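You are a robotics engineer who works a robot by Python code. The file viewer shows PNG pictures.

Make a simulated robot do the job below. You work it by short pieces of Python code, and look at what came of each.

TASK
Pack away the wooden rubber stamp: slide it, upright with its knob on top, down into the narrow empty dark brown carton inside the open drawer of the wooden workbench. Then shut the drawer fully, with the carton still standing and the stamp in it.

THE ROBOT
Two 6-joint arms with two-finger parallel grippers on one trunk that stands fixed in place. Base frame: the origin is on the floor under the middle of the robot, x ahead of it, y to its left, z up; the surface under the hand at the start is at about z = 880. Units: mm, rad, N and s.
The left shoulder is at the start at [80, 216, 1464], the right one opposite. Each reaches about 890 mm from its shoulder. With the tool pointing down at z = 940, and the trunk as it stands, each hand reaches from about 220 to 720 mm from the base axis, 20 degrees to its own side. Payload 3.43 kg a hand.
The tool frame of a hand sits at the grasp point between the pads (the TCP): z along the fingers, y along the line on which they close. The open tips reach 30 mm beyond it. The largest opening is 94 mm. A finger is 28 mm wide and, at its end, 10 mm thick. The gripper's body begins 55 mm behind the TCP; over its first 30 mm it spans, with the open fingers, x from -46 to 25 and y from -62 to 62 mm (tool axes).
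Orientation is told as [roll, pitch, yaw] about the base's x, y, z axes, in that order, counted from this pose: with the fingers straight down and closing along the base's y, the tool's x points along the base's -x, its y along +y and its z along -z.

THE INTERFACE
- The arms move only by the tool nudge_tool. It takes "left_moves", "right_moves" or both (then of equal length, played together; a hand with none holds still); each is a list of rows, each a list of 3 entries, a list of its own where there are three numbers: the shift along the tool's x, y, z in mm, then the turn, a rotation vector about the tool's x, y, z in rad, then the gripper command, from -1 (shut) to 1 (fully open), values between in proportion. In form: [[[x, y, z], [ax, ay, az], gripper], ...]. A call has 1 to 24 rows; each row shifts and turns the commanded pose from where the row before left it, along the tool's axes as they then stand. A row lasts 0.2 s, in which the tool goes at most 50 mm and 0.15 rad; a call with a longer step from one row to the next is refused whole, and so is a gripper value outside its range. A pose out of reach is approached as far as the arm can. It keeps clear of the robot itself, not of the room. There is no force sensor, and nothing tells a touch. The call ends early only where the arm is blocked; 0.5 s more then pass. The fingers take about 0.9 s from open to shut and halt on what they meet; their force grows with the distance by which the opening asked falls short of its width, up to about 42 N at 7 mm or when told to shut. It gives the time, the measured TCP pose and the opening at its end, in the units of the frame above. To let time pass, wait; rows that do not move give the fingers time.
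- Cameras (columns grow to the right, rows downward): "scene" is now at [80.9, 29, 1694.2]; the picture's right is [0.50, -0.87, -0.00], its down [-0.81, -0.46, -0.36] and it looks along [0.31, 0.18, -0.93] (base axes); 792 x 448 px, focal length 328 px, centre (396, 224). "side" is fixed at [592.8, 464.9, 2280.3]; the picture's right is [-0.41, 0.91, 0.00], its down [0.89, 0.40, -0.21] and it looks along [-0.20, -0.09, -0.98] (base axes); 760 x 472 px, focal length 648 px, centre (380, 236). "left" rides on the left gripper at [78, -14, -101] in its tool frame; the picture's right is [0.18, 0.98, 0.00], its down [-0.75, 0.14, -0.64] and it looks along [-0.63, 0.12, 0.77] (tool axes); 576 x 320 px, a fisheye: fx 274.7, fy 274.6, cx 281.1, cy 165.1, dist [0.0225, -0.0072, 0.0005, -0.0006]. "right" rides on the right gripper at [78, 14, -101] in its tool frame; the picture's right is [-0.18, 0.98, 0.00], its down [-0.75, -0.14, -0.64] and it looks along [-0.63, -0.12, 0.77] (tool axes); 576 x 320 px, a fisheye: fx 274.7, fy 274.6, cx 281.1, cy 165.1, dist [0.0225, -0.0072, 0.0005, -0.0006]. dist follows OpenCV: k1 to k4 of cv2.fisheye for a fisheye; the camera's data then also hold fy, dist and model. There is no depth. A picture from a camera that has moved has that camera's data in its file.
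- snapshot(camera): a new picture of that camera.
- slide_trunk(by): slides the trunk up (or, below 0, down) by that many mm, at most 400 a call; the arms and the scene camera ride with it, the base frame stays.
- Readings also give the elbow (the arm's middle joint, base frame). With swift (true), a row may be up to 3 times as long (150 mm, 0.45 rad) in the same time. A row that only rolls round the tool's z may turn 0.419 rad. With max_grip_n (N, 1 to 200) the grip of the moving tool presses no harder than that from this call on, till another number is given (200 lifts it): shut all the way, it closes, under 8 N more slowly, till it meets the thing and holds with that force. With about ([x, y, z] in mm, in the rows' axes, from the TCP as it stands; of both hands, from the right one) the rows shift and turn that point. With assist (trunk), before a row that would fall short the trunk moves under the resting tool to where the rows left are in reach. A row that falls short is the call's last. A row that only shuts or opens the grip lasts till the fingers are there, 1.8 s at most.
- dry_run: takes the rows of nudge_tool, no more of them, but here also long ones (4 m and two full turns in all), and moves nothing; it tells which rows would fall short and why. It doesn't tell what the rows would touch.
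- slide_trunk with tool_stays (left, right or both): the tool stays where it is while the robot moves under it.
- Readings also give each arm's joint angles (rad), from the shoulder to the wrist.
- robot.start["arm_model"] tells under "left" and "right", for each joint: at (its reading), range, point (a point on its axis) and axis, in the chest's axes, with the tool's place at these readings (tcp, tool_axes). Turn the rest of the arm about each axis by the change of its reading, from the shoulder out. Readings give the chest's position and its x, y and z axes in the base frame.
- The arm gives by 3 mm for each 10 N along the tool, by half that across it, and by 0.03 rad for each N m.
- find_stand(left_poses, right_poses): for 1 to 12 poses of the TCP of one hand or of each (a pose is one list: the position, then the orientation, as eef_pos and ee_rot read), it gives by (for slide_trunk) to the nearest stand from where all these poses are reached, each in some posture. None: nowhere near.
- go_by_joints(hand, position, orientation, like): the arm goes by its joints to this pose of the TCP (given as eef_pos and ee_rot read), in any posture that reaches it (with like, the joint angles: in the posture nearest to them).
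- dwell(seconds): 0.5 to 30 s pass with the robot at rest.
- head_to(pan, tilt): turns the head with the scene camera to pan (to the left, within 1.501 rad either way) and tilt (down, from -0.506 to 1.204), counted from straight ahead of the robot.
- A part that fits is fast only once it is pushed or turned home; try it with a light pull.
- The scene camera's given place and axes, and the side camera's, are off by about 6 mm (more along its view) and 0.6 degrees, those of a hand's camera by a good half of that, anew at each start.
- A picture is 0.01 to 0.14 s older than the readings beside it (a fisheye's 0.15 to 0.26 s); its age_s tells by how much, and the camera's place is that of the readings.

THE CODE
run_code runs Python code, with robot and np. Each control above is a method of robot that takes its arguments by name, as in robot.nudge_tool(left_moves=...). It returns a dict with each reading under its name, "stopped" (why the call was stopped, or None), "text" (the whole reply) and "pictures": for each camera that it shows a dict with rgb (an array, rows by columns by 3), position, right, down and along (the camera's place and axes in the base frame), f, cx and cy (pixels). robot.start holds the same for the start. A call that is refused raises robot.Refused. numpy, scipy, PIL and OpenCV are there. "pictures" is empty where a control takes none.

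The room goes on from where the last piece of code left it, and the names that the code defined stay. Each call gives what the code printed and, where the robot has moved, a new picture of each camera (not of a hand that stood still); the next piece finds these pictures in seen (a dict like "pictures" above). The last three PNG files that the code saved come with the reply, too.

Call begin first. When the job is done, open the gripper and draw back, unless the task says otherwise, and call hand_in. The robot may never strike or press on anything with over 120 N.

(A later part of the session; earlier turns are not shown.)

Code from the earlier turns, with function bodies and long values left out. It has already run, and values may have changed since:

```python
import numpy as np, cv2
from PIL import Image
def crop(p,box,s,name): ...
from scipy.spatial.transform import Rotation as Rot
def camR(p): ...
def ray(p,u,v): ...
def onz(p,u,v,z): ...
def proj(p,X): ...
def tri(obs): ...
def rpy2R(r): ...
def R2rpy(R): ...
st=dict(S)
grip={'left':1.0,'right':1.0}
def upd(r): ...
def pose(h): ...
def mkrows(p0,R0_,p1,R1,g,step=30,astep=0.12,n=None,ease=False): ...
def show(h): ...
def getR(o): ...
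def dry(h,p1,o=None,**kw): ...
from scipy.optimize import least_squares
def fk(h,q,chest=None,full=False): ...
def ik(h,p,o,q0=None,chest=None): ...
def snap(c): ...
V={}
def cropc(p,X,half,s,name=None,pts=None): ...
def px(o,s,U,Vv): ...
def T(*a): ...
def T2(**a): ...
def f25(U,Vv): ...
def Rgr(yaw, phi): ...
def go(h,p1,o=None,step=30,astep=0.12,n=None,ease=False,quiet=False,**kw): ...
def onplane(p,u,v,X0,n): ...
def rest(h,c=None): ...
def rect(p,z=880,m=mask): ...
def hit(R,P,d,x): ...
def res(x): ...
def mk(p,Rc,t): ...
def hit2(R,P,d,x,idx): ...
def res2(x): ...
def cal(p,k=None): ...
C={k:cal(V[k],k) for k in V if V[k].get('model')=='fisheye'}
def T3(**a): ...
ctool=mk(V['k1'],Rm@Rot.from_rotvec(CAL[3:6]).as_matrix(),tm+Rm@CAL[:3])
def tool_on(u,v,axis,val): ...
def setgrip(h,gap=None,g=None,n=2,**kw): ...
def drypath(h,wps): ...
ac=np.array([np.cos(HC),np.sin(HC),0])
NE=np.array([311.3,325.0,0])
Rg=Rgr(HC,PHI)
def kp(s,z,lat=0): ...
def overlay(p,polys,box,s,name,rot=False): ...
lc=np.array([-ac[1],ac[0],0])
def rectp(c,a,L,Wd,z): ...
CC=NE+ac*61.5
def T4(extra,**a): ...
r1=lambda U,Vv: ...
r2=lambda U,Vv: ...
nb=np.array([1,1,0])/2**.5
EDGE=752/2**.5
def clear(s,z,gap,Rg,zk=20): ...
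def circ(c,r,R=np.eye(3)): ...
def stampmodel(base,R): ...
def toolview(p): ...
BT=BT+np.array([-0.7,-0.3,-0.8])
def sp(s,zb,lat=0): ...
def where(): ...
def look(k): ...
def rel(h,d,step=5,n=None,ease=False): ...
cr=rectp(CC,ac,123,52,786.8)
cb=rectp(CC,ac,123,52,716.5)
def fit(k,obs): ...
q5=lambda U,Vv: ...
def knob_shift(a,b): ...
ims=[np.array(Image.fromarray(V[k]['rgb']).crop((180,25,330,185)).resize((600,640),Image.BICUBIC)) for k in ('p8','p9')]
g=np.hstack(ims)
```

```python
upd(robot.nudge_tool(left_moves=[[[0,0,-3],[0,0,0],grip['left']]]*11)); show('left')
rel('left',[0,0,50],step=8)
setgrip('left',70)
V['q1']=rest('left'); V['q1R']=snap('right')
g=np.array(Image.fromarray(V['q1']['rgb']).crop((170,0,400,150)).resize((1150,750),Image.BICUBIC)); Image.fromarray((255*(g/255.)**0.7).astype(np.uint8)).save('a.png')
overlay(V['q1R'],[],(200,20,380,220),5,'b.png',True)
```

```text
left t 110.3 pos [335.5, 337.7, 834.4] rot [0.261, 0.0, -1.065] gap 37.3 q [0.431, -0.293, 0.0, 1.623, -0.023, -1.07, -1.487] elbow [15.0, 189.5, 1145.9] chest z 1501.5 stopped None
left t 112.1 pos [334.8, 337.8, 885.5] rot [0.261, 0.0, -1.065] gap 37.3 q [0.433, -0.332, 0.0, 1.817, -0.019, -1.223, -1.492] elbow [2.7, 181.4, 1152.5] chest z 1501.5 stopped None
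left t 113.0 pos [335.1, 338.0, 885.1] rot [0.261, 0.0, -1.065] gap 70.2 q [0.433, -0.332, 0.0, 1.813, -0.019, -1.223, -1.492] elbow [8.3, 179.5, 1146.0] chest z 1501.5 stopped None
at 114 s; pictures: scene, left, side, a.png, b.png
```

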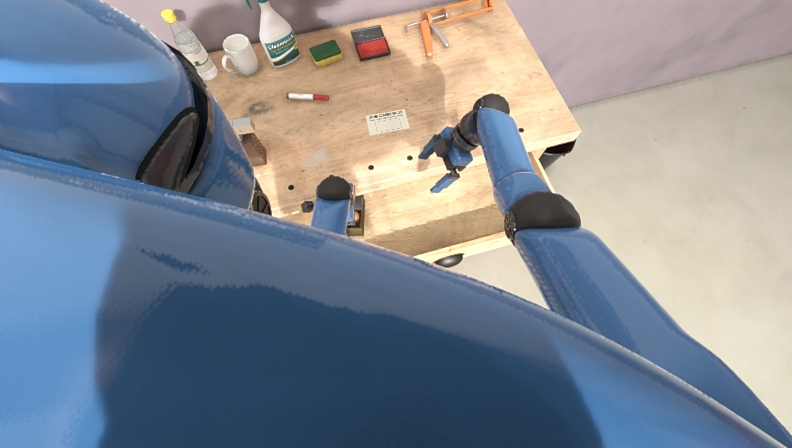

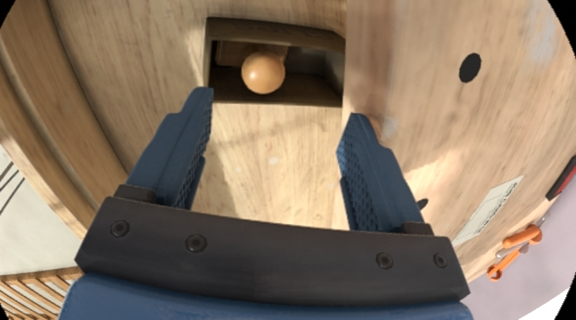

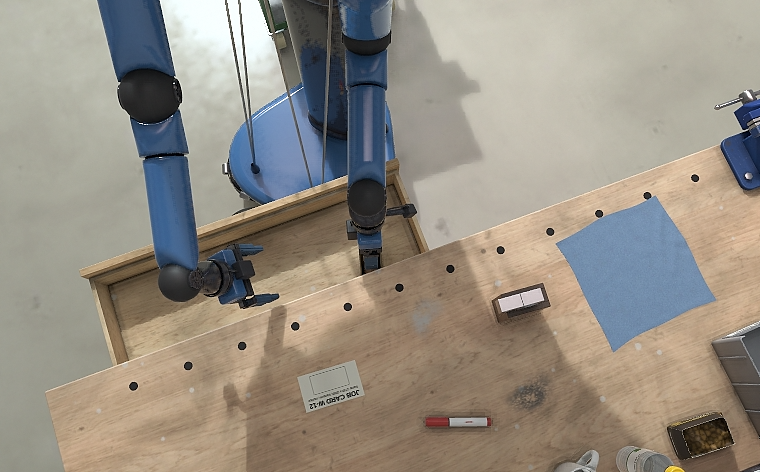

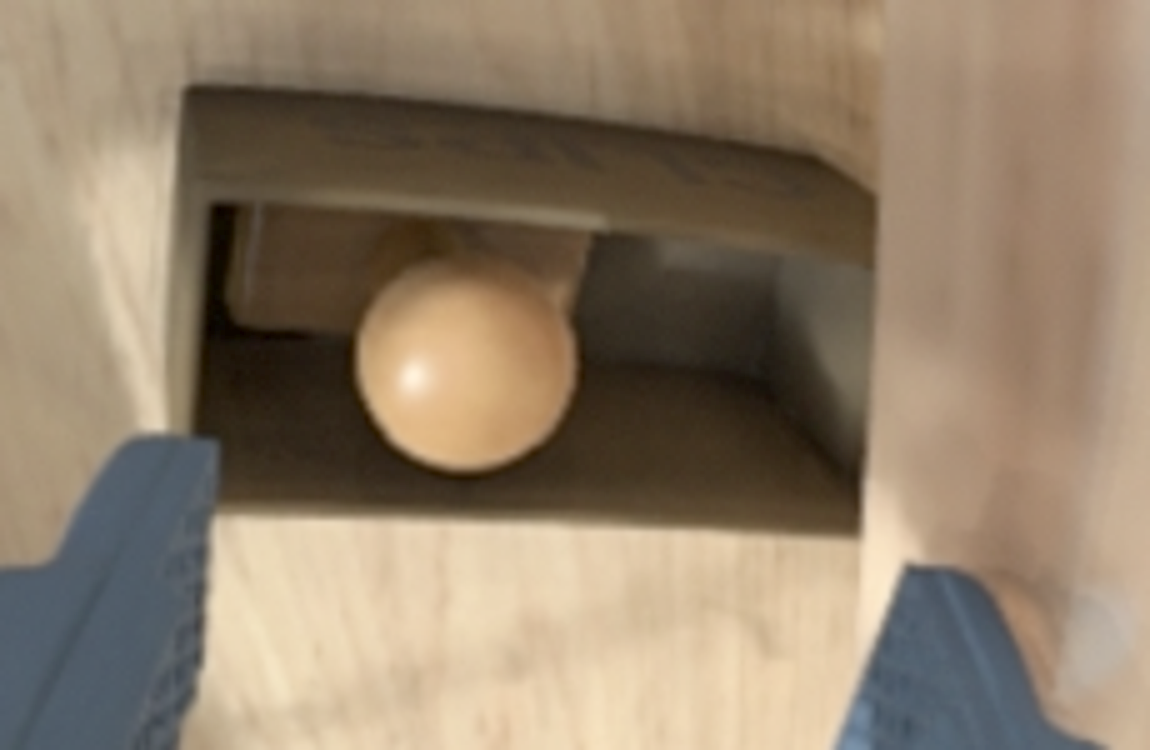

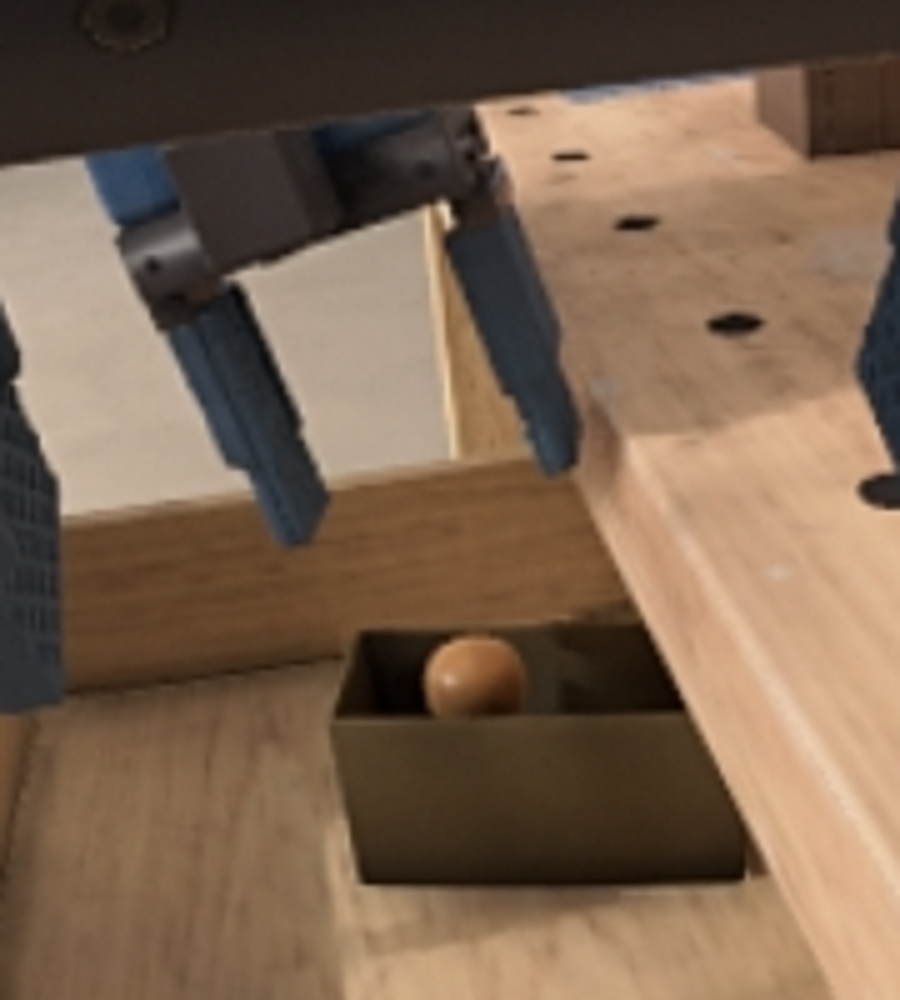

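```python
setgrip('left',40)
go('left',[345,335,985],Rg,step=20)
setgrip('left',g=1,max_grip_n=200)
go('right',[600,-60,1080],[0,-.2,1.2])
go('right',[640,-200,1100],[0,0,0.785])
go('left',[340,200,980],[0,0,-0.785]); V['d1']=rest('left')
go('left',[380,90,960],[0,0,-0.785]); V['d2']=rest('left')
for k in('d1','d2'):
    C[k]=cal(V[k]); Image.fromarray(V[k]['rgb']).resize((1440,800),Image.BICUBIC).save(k+'.png')
```

```text
left t 117.1 pos [336.5, 338.5, 884.4] rot [0.257, 0.0, -1.065] gap 40.6 q [0.433, -0.328, 0.0, 1.812, -0.019, -1.227, -1.492] elbow [5.5, 181.8, 1149.4] chest z 1501.5 stopped None
left t 118.7 pos [344.5, 334.1, 984.8] rot [0.265, 0.0, -1.056] gap 40.1 q [0.401, -0.328, 0.0, 2.126, -0.03, -1.534, -1.459] elbow [6.0, 183.7, 1147.3] chest z 1501.5 stopped None
   err 1.0 0.004
left t 120.1 pos [344.7, 334.4, 984.6] rot [0.265, 0.0, -1.056] gap 93.5 q [0.401, -0.326, 0.0, 2.124, -0.03, -1.534, -1.461] elbow [6.0, 183.7, 1147.3] chest z 1501.5 stopped None
right t 122.7 pos [602.0, -58.5, 1081.3] rot [-0.003, -0.208, 1.203] gap 94.0 q [-0.227, 0.511, 0.0, 1.421, 0.176, -1.812, -0.925] elbow [282.4, -166.7, 1207.1] chest z 1501.5 stopped None
   err 2.8 0.009
right t 124.6 pos [639.9, -203.2, 1101.1] rot [0.0, 0.008, 0.784] gap 94.0 q [-0.026, 0.648, 0.0, 1.26, -0.005, -1.913, -0.763] elbow [328.5, -209.8, 1235.4] chest z 1501.5 stopped None
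   err 3.4 0.008
left t 126.1 pos [339.4, 199.1, 981.0] rot [0.002, 0.005, -0.781] gap 93.5 q [-0.061, -0.26, 0.0, 2.082, -0.003, -1.822, -0.723] elbow [24.2, 219.3, 1144.2] chest z 1502.7 stopped None
   err 1.5 0.007
left t 128.0 pos [377.5, 91.1, 960.0] rot [0.002, 0.002, -0.782] gap 93.5 q [-0.396, -0.089, 0.0, 1.861, -0.003, -1.77, -0.387] elbow [82.8, 215.4, 1138.2] chest z 1502.7 stopped None
   err 2.7 0.004
at 129 s; pictures: scene, right, left, side, d1.png, d2.png
```

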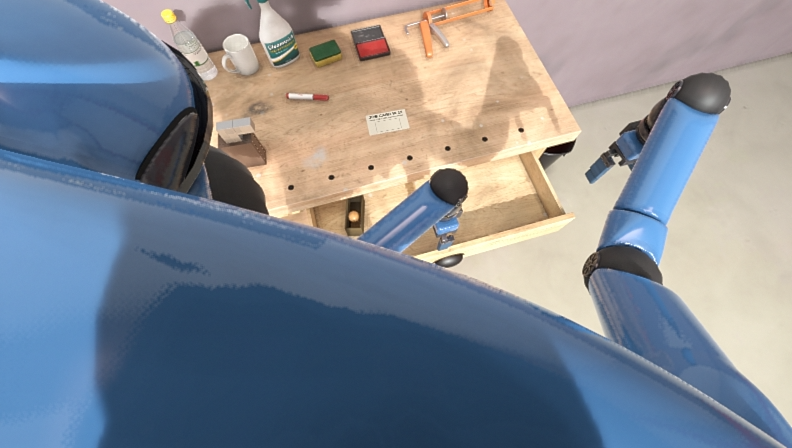

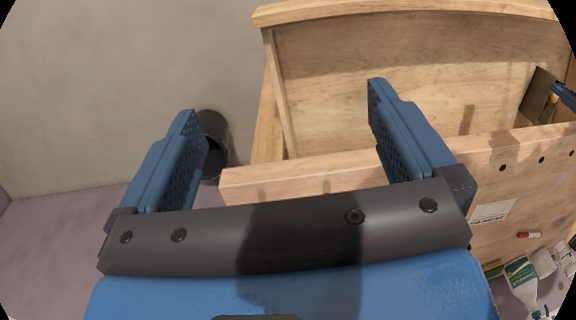

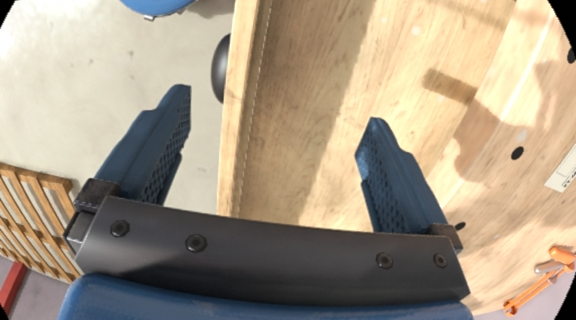

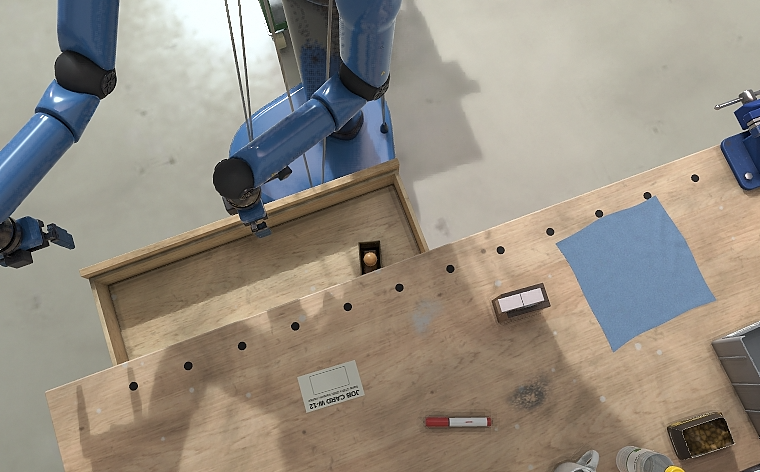

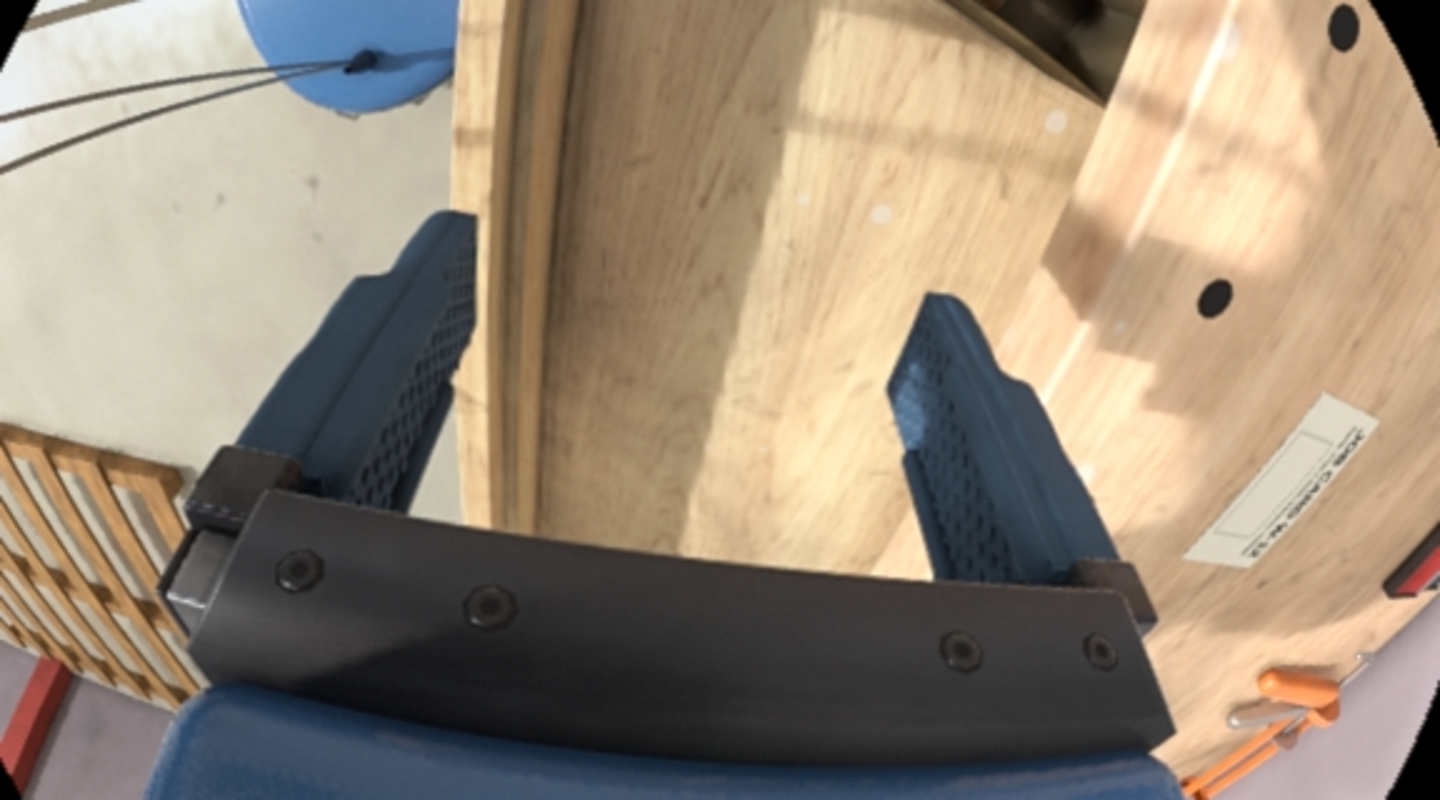

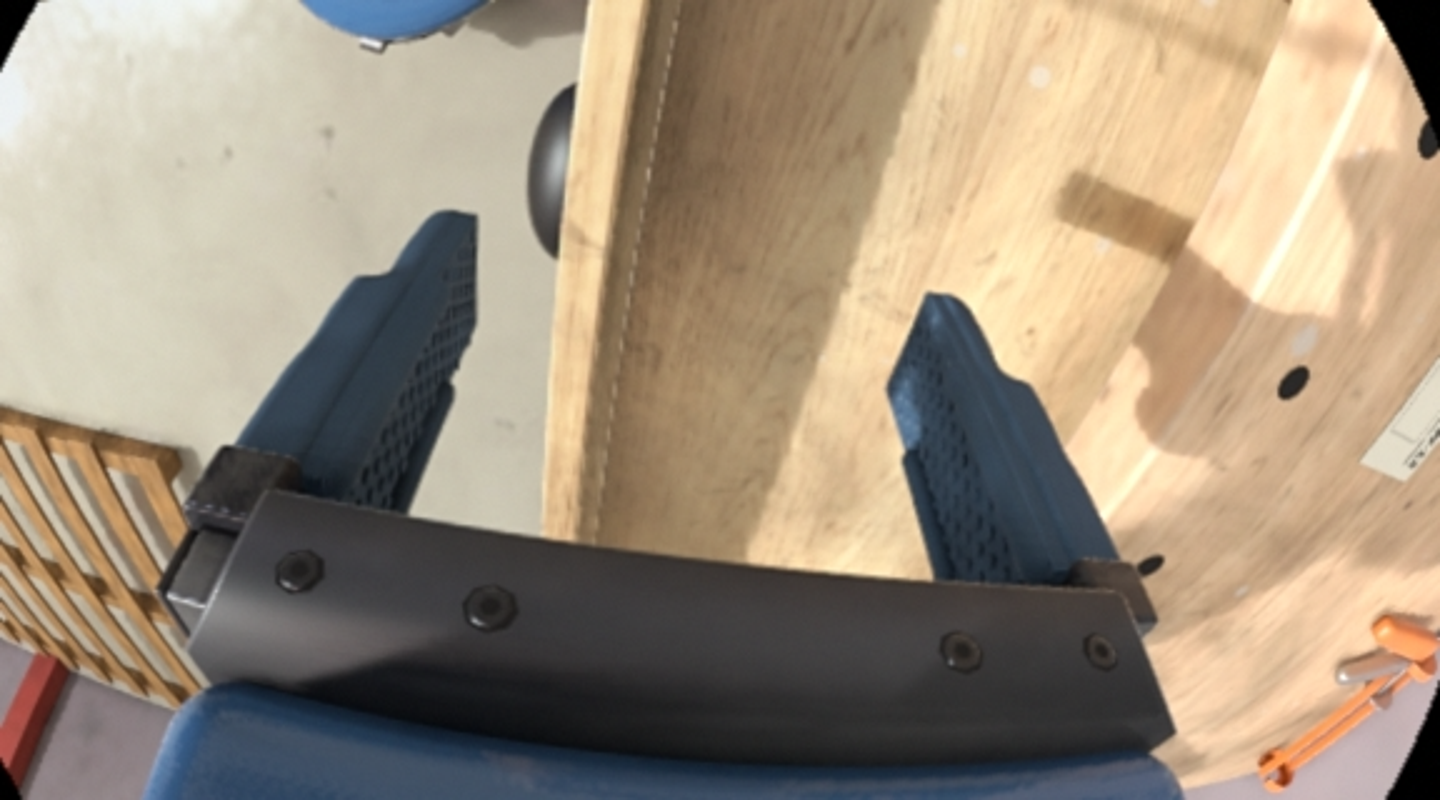

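```python
tb=np.array([1,-1,0])/2**.5
def line2(obs):
    A=[];b=[]
    for p,u,v in obs:
        d=ray(p,u,v); d2=np.array([d@nb,d[2]]); d2/=np.linalg.norm(d2); o=np.array([p['position']@nb,p['position'][2]])
        nn=np.array([-d2[1],d2[0]]); A.append(nn); b.append(nn@o)
    x=np.linalg.lstsq(np.array(A),np.array(b),rcond=None)[0]; return x,(np.array(A)@x-b).round(1)
C['q1']=cal(V['q1']); C['p1']=cal(V['p1'])
print('front outer top',line2([(C['d1'],*f25(460,20)),(C['d1'],*f25(452,150)),(C['d1'],*f25(462,500)),(C['d2'],*f25(586,20)),(C['d2'],*f25(556,280)),(C['d2'],*f25(543,520))]))
print('front inner top',line2([(C['d1'],*f25(502,20)),(C['d1'],*f25(490,250)),(C['d1'],*f25(490,500)),(C['d2'],*f25(646,20)),(C['d2'],*f25(603,280)),(C['d2'],*f25(580,520))]))
print('floor/front',line2([(C['d1'],*f25(578,20)),(C['d1'],*f25(548,280)),(C['d1'],*f25(537,500)),(C['d2'],*f25(681,20)),(C['d2'],*f25(633,280)),(C['d2'],*f25(598,520))]))
print('bench edge n',EDGE)
for z in (760,780): 
    X=onz(C['d2'],*f25(528,180),z); print('handle tip',z,X@nb,X@tb)
for uv in [(120,296),(654,-248)]: print('ends',np.r_[uv,0]@tb)
# apron left of the drawer in c3,c4,c6: lower edge of the apron
print('apron bottom',line2([(C['c3'],*f25(1300,251)),(C['c4'],*f25(1250,361)),(C['c4'],*f25(1400,345)),(C['c6'],*f25(1100,341)),(C['c6'],*f25(1250,324))]))
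print('side wall top',tri([(C['c3'],*f25(1205,290)),(C['c4'],*f25(1143,463))]))
go('left',[400,230,990],[0,0,0.785])
go('left',[310,200,930],[0,-.15,0.785]); V['d3']=rest('left'); C['d3']=cal(V['d3'])
Image.fromarray(V['d3']['rgb']).resize((1440,800),Image.BICUBIC).save('a.png')
```

```text
front outer top (array([289.049, 825.378]), array([-0.4,  0.1,  0.2, -0.2,  0.3, -0.1]))
front inner top (array([308.376, 836.755]), array([ 0.3, -0.5,  0.2, -0.4,  0.9, -0.5]))
floor/front (array([317.434, 727.465]), array([-0.6,  0.5, -0. , -1.3,  0.2,  1.1]))
bench edge n 531.7442994522837
handle tip 760 262.60864540949774 250.77953107003373
handle tip 780 266.5212251060674 242.47919477163407
ends -124.45079348883236
ends 637.8103166302658
apron bottom (array([591.153, 702.209]), array([-0.8, -0.3, -1.2,  0.4,  1.9]))
side wall top (array([303.568, 453.803, 827.28 ]), [0.5, 0.5])
left t 131.7 pos [403.0, 229.8, 988.4] rot [-0.007, 0.005, 0.783] gap 93.5 q [0.049, -0.079, 0.0, 1.943, 0.009, -1.864, 0.737] elbow [89.2, 216.4, 1138.9] chest z 1501.6 stopped None
   err 3.4 0.009
left t 133.0 pos [309.0, 199.5, 931.8] rot [0.004, -0.157, 0.783] gap 93.5 q [-0.187, -0.407, 0.0, 2.032, -0.131, -1.539, 0.969] elbow [-26.0, 235.4, 1155.4] chest z 1502.0 stopped None
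   err 2.1 0.008
at 134 s; pictures: scene, left, side, a.png
```

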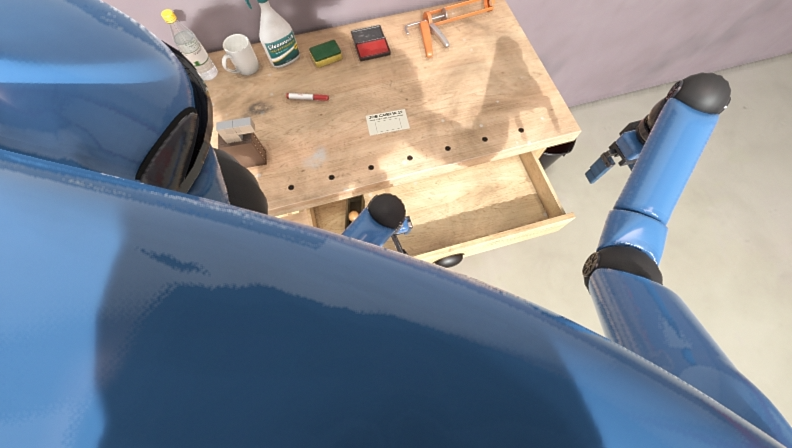

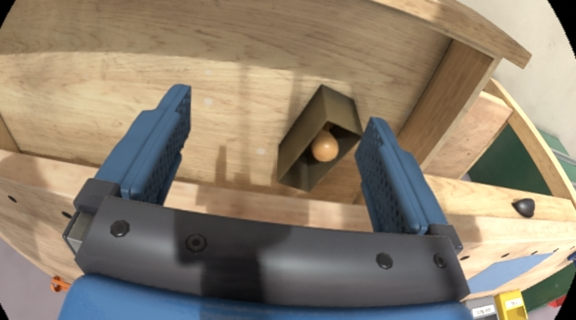

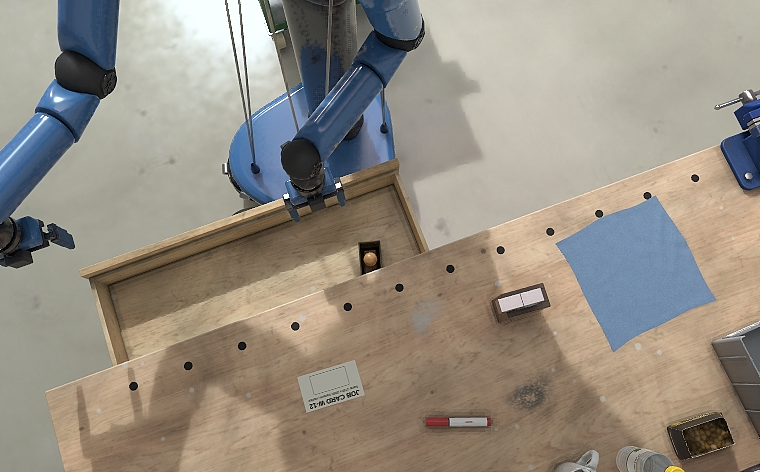

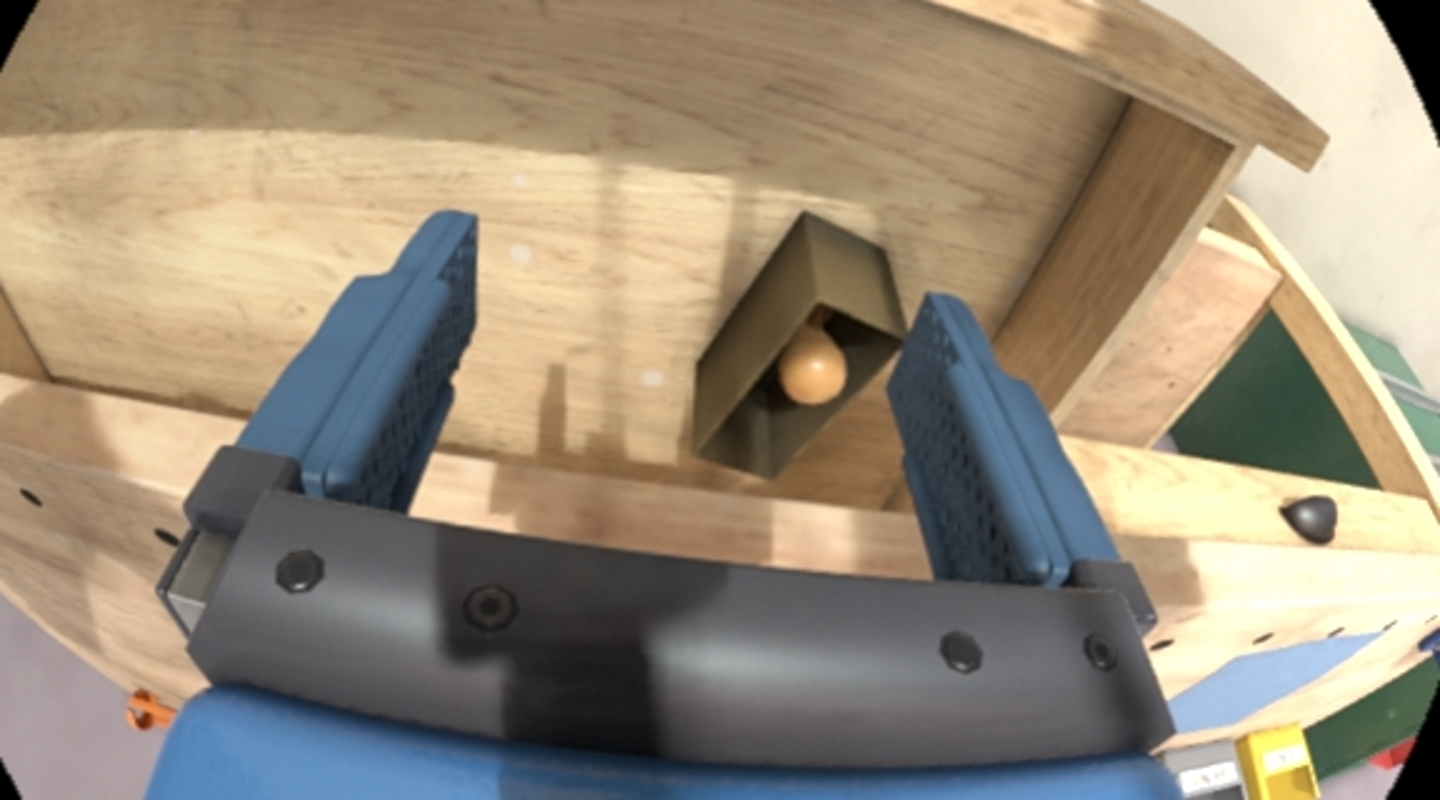

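```python
print('neighbour bottom',line2([(C['c3'],*f25(1300,251)),(C['c4'],*f25(1250,361)),(C['c4'],*f25(1400,345)),(C['c6'],*f25(1100,341)),(C['c6'],*f25(1250,324)),(C['d3'],*f25(1100,441)),(C['d3'],*f25(1250,468))]))
print('front outer top',line2([(C['d1'],*f25(452,150)),(C['d2'],*f25(586,20)),(C['d2'],*f25(556,280)),(C['d3'],*f25(1200,40)),(C['d3'],*f25(1300,110))]))
go('left',[430,290,1010],[0,-.15,0.5])
go('left',[640,400,1170],[0,-.3,0.4])
go('left',[720,440,1340],[0,-.7,0.35])
DEL=np.radians(22); Rp_=rpy2R([0,-(np.pi/2-DEL),np.pi/4]); print(Rp_)
def pp(n,z=737,t=350): return n*nb+t*tb+[0,0,z]-30*Rp_[:,2]
for cz in (1230,1260):
    q=np.array([0,0,0,1.5,1.2,-.7,-1.5])
    for n_,z_ in [(240,900),(240,737),(290,737),(400,737),(500,737),(595,737)]:
        q,e=ik('right',pp(n_,z_),Rp_,q,chest=[0,0,cz]); print(cz,n_,z_,q,e,fk('right',q,[0,0,cz],True)[2][3])
```

```text
neighbour bottom (array([591.367, 701.906]), array([-0.8, -0.3, -1.3,  0.4,  1.9,  0.8, -0.7]))
front outer top (array([286.031, 812.294]), array([ 1.3, -1.4, -0.9,  1.9, -0.8]))
left t 135.3 pos [427.2, 289.8, 1010.5] rot [0.005, -0.146, 0.5] gap 93.5 q [0.183, -0.056, 0.0, 1.979, -0.049, -1.785, 0.304] elbow [96.7, 219.8, 1137.7] chest z 1502.0 stopped None
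   err 2.9 0.006
left t 137.9 pos [642.3, 400.3, 1169.7] rot [-0.011, -0.302, 0.405] gap 93.5 q [0.311, 0.625, 0.0, 1.501, -0.017, -1.824, 0.084] elbow [312.2, 290.8, 1230.0] chest z 1501.9 stopped None
   err 2.3 0.011
left t 139.7 pos [720.7, 441.6, 1339.0] rot [0.001, -0.692, 0.347] gap 93.5 q [0.333, 0.866, 0.0, 1.506, -0.012, -1.677, 0.01] elbow [363.4, 313.0, 1295.3] chest z 1501.9 stopped None
   err 2.0 0.008
[[-0.265 -0.707  0.656]
 [-0.265  0.707  0.656]
 [-0.927 -0.    -0.375]]
1230 240 900 [ 0.088 -0.434  0.     2.446  0.875 -1.183 -0.846] 0.0 [ -38.593 -205.262  885.728]
1230 240 737 [ 0.088 -0.464  0.     1.947  1.146 -0.895 -1.365] 0.0 [ -48.784 -204.354  889.421]
1230 290 737 [-0.087 -0.367  0.     1.885  1.056 -0.754 -1.216] 0.0 [ -15.475 -224.02   878.59 ]
1230 400 737 [-0.316 -0.116  0.     1.673  0.856 -0.589 -0.951] 0.0 [  74.897 -217.235  865.928]
1230 500 737 [-0.428  0.143  0.     1.38   0.771 -0.484 -0.85 ] 0.0 [ 159.991 -179.005  876.809]
1230 595 737 [-0.495  0.441  0.     0.949  0.903 -0.344 -0.985] 0.0 [ 245.164 -126.208  918.356]
1260 240 900 [ 0.088 -0.461  0.     2.364  0.913 -1.115 -0.938] 0.0 [ -47.834 -204.446  919.062]
1260 240 737 [ 0.088 -0.443  0.     1.838  1.214 -0.861 -1.472] 0.0 [ -41.877 -204.962  916.881]
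1260 290 737 [-0.087 -0.35   0.     1.776  1.146 -0.713 -1.337] 0.0 [  -9.33  -223.482  906.975]
1260 400 737 [-0.316 -0.101  0.     1.564  0.977 -0.531 -1.094] 0.0 [  79.965 -215.578  895.896]
1260 500 737 [-0.428  0.163  0.     1.259  0.93  -0.416 -1.026] 0.0 [ 166.271 -176.136  908.61 ]
1260 595 737 [-0.496  0.49   0.     0.767  1.268 -0.281 -1.368] 0.0 [ 258.376 -119.055  957.939]
at 140 s; pictures: scene, left, side
```

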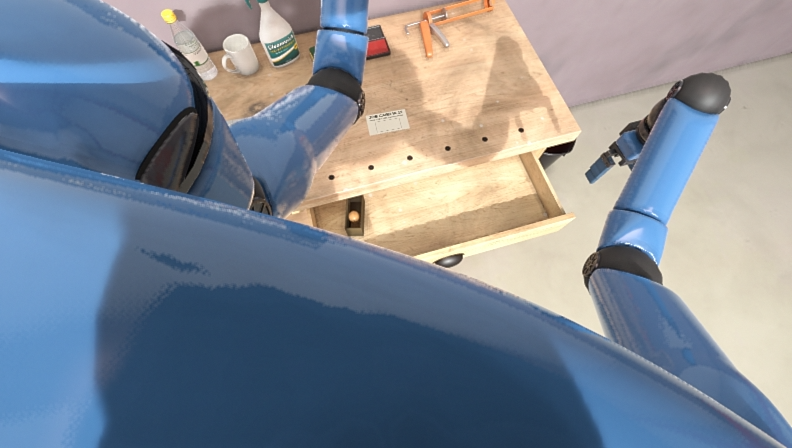

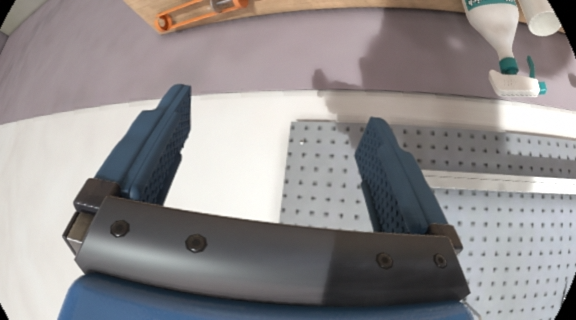

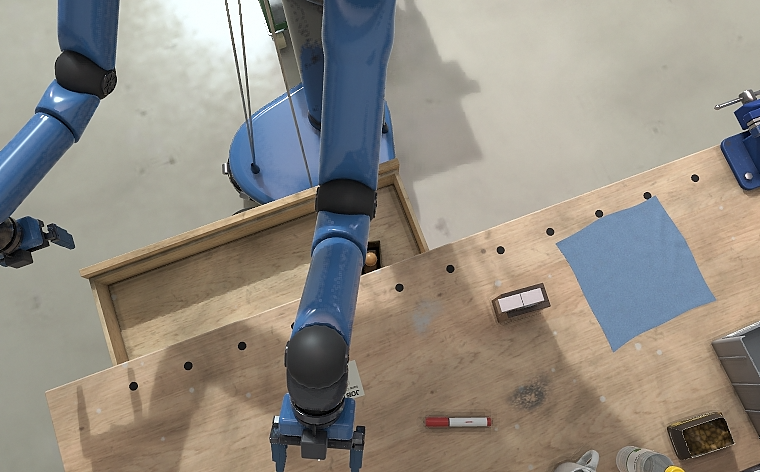

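```python
setgrip('right',g=-1,max_grip_n=20)
go('right',[520,-150,1120],[0,-.6,0.785])
go('right',pp(240,1130),Rp_)
upd(robot.slide_trunk(by=-130)); show('right'); show('left')
```

```text
right t 144.9 pos [639.6, -202.5, 1100.8] rot [0.002, 0.006, 0.787] gap 0.1 q [-0.024, 0.651, 0.0, 1.257, -0.003, -1.911, -0.763] elbow [326.8, -208.7, 1235.3] chest z 1501.9 stopped None
right t 147.2 pos [519.3, -148.8, 1117.7] rot [-0.001, -0.599, 0.783] gap 0.1 q [0.04, 0.096, 0.0, 2.054, 0.429, -1.703, -0.668] elbow [152.5, -219.2, 1144.8] chest z 1501.8 stopped None
   err 2.7 0.003
right t 149.3 pos [396.7, -97.5, 1140.1] rot [-0.004, -1.193, 0.79] gap 0.1 q [0.089, -0.471, 0.0, 2.328, 0.939, -1.084, -0.984] elbow [-51.5, -201.5, 1164.0] chest z 1501.8 stopped None
   err 1.4 0.006
right t 151.4 pos [397.9, -96.8, 1012.1] rot [-0.004, -1.193, 0.79] gap 0.1 q [0.086, -0.469, 0.0, 2.327, 0.937, -1.082, -0.984] elbow [-49.4, -204.1, 1031.4] chest z 1373.3 stopped None
left t 151.4 pos [721.7, 441.1, 1210.7] rot [0.002, -0.694, 0.35] gap 93.5 q [0.333, 0.864, 0.0, 1.506, -0.012, -1.676, 0.01] elbow [362.5, 315.3, 1165.6] chest z 1373.3 stopped None
at 151 s; pictures: scene, right, left, side
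```

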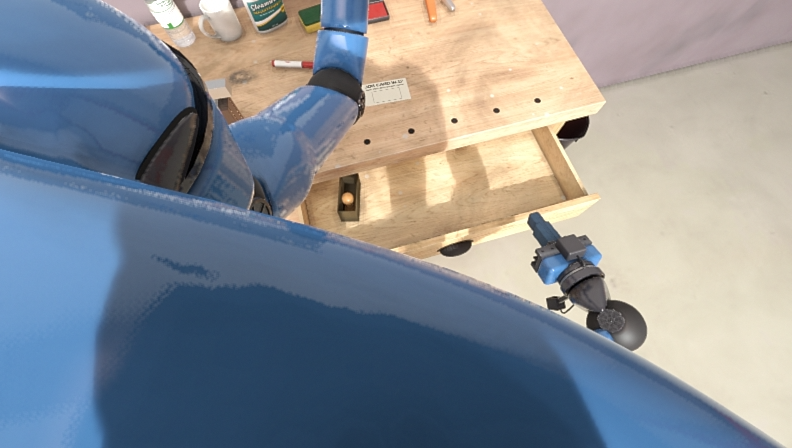

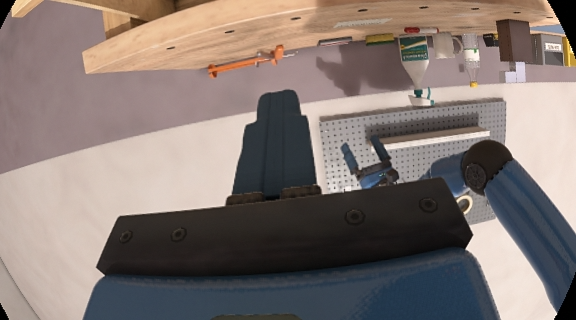

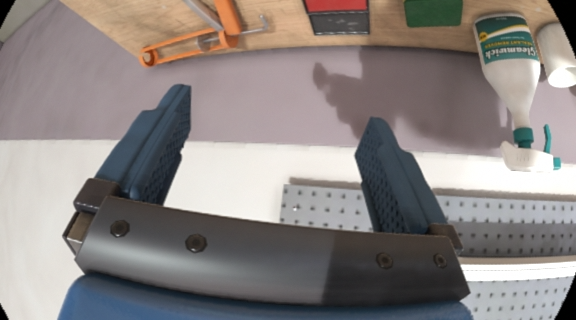

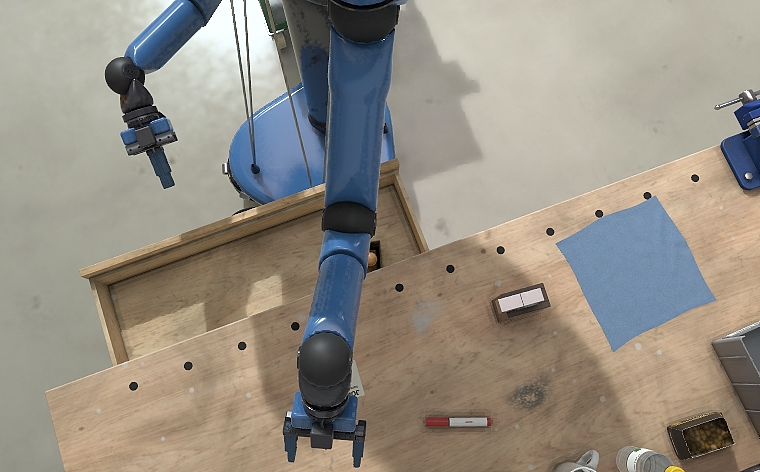

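```python
upd(robot.slide_trunk(by=-120)); show('right'); show('left')
go('right',pp(243,737),Rp_,step=20)
print(drypath('right',[(pp(n_),Rp_) for n_ in range(270,601,30)]))
def tip():
    P,R=pose('right'); X=P+30*R[:,2]; print('tip n %.1f t %.1f z %.1f'%(X@nb,X@tb,X[2])); return X@nb
tip()
```

```text
right t 153.4 pos [398.3, -97.2, 892.0] rot [-0.002, -1.193, 0.79] gap 0.1 q [0.087, -0.471, 0.0, 2.32, 0.941, -1.079, -0.993] elbow [-51.4, -201.4, 916.5] chest z 1256.2 stopped None
left t 153.4 pos [719.9, 440.1, 1090.1] rot [0.002, -0.694, 0.35] gap 93.5 q [0.333, 0.859, 0.0, 1.506, -0.012, -1.672, 0.01] elbow [364.3, 313.1, 1045.9] chest z 1256.2 stopped None
right t 155.4 pos [400.2, -94.0, 747.5] rot [0.008, -1.187, 0.783] gap 0.1 q [0.072, -0.442, 0.0, 1.852, 1.201, -0.855, -1.445] elbow [-41.7, -205.0, 914.6] chest z 1256.2 stopped None
   err 1.6 0.006
every row is in reach
tip n 244.3 t 349.3 z 736.3
at 155 s; pictures: scene, right, left, side
```

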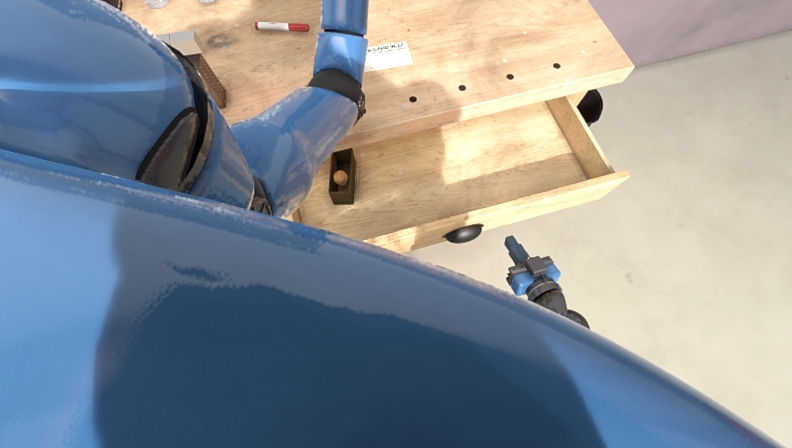

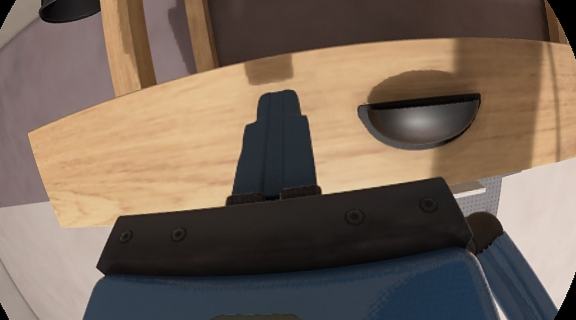

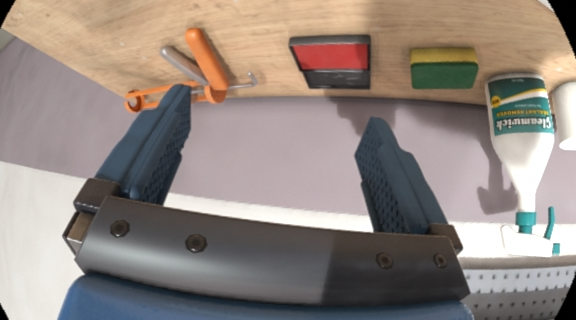

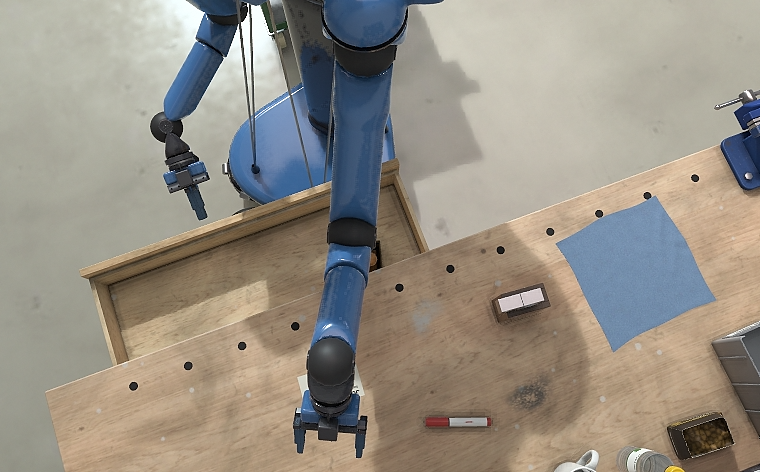

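```python
pr=snap('right')
for uv in [(275,53),(30,133),(62,227)]:
    X=onplane(pr,*uv,289*nb,nb); print('panel pt t %.0f z %.0f'%(X@tb,X[2]))
V['u0']=snap('scene')
rel('right',28*nb,step=5); tip()
rel('right',48*nb,step=2); tip()
upd(robot.dwell(seconds=.5)); V['u1']=snap('scene')
Image.fromarray(np.hstack([np.array(Image.fromarray(V[k]['rgb']).crop((290,120,410,230)).resize((600,550),Image.BICUBIC)) for k in('u0','u1')])).save('a.png')
```

```text
panel pt t 349 z 694
panel pt t 622 z 698
panel pt t 625 z 811
right t 157.1 pos [418.4, -75.1, 746.4] rot [0.005, -1.187, 0.781] gap 0.1 q [-0.03, -0.391, 0.0, 1.817, 1.162, -0.768, -1.37] elbow [-22.9, -220.6, 905.8] chest z 1256.2 stopped None
tip n 270.6 t 348.9 z 735.2
right t 162.2 pos [449.7, -43.1, 747.3] rot [0.011, -1.184, 0.778] gap 0.1 q [-0.162, -0.298, 0.0, 1.749, 1.089, -0.66, -1.25] elbow [10.2, -226.8, 899.8] chest z 1255.6 stopped None
tip n 315.3 t 348.3 z 736.0
at 163 s; pictures: scene, right, side, a.png
```

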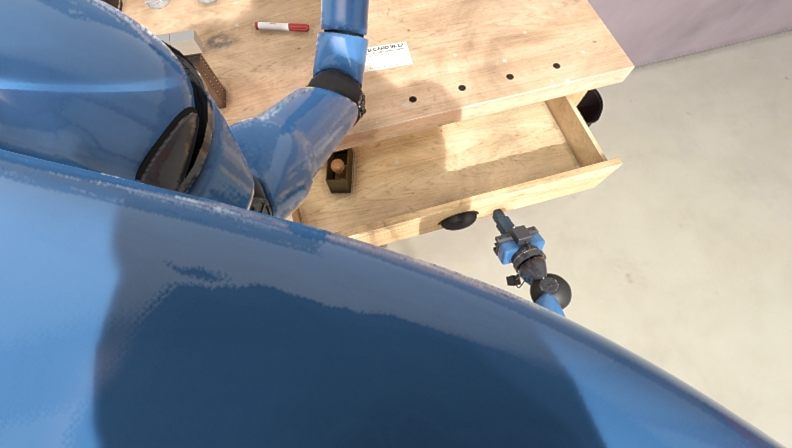

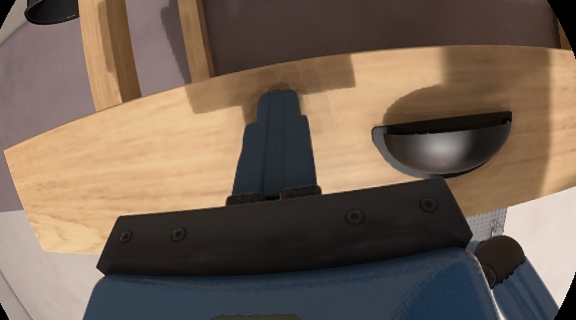

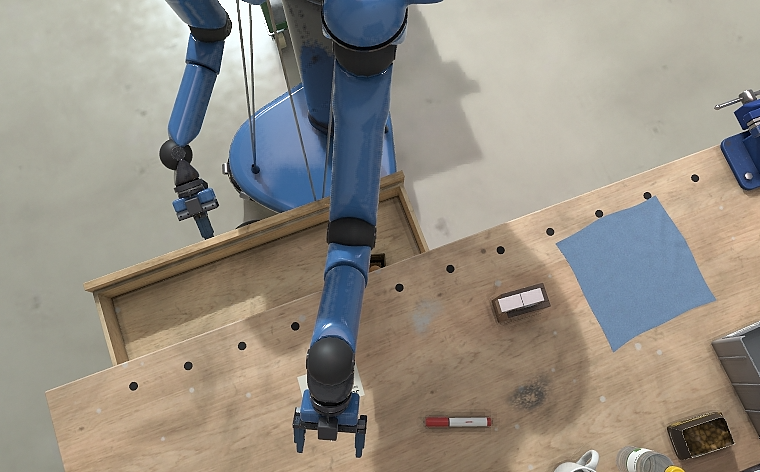

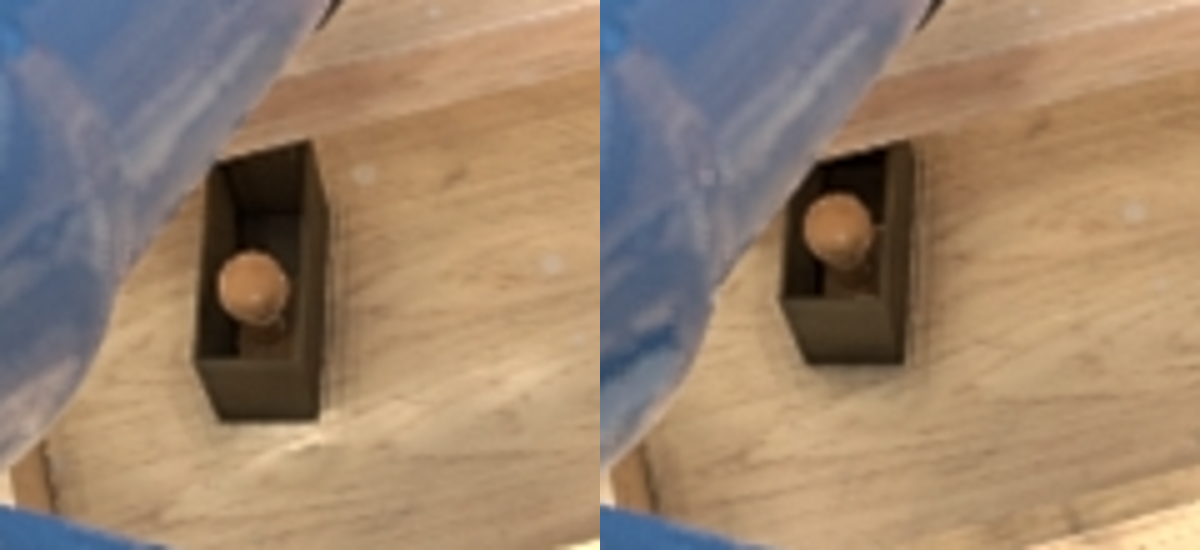

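```python
cmd=319.6
def push(d,step=3):
    global cmd
    P,R=pose('right'); v=(Rp_.T@nb); n=int(np.ceil(abs(d)/step))
    r=upd(robot.nudge_tool(right_moves=[[(v*d/n).tolist(),[0,0,0],-1]]*n)); cmd+=d
    m=tip(); print('  cmd %.1f lag %.1f'%(cmd,cmd-m),'rot',st['right_ee_rot'],r['stopped'])
    if r['stopped']: raise RuntimeError(r['text'])
    return cmd-m
push(30); V['u2']=snap('scene')
lag=push(30); V['u3']=snap('scene')
if lag<9: lag=push(45); V['u4']=snap('scene')
Image.fromarray(np.hstack([np.array(Image.fromarray(V[k]['rgb']).crop((300,110,400,220)).resize((400,440),Image.BICUBIC)) for k in('u2','u3','u4') if k in V])).save('a.png')
```

```text
tip n 345.1 t 348.3 z 734.0
  cmd 349.6 lag 4.5 rot [0.008, -1.189, 0.776] None
tip n 378.0 t 348.9 z 732.9
  cmd 379.6 lag 1.6 rot [0.007, -1.187, 0.772] None
tip n 421.7 t 350.0 z 732.3
  cmd 424.6 lag 2.9 rot [0.004, -1.186, 0.778] None
at 171 s; pictures: scene, right, side, a.png
```

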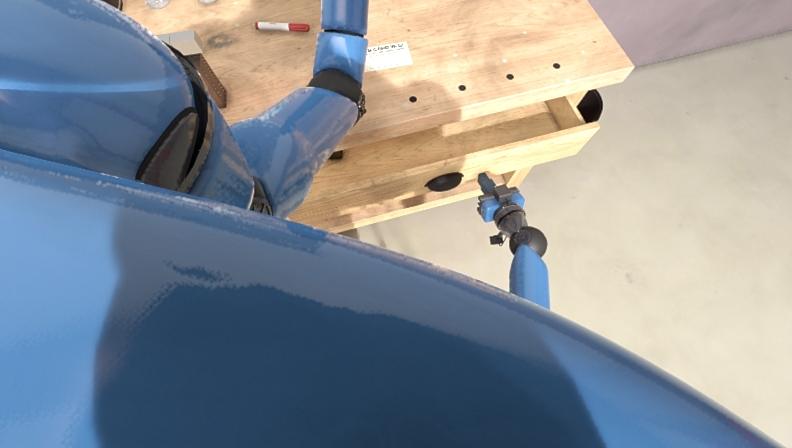

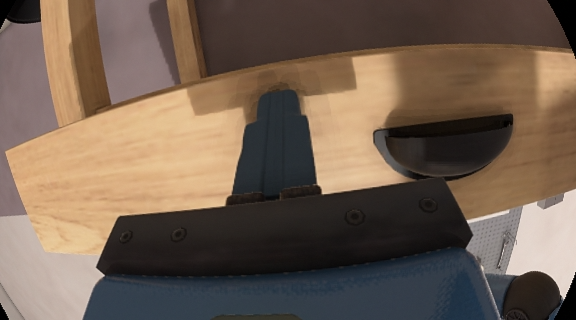

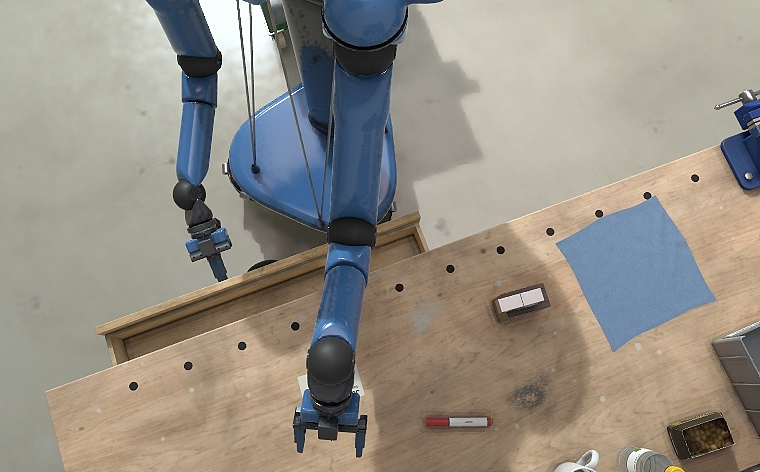

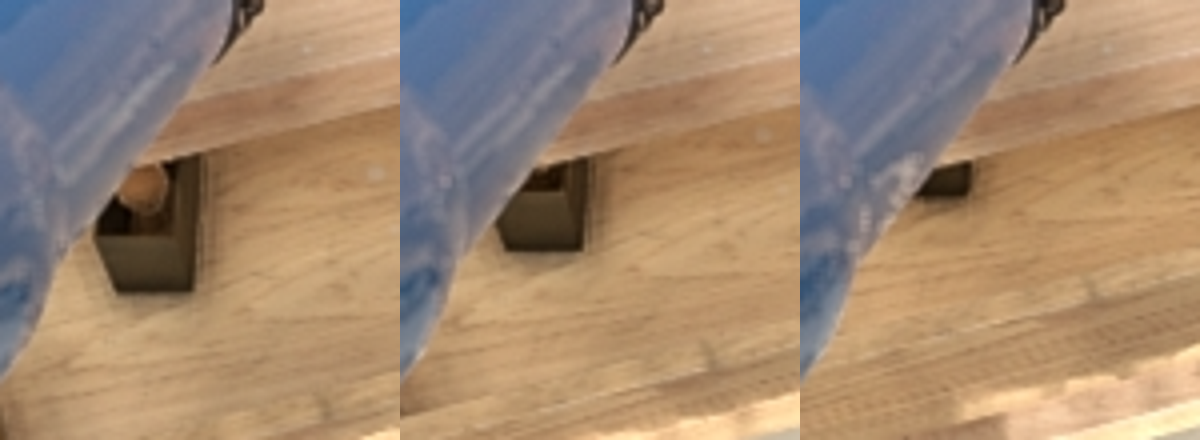

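```python
a0=onz(V['u0'],353.8,204,716.5); a1=onz(V['u4'],342.5,159,716.5); print('carton moved n %.1f t %.1f'%((a1-a0)@nb,(a1-a0)@tb))
for d in (50,50,40):
    lag=push(d)
    if lag>9: break
```

```text
carton moved n 139.8 t -0.7
tip n 471.0 t 349.5 z 733.1
  cmd 474.6 lag 3.6 rot [0.005, -1.187, 0.775] None
tip n 522.3 t 349.3 z 733.3
  cmd 524.6 lag 2.3 rot [0.007, -1.184, 0.775] None
tip n 560.6 t 349.0 z 732.4
  cmd 564.6 lag 4.0 rot [0.008, -1.181, 0.778] None
at 182 s; pictures: scene, right, side
```

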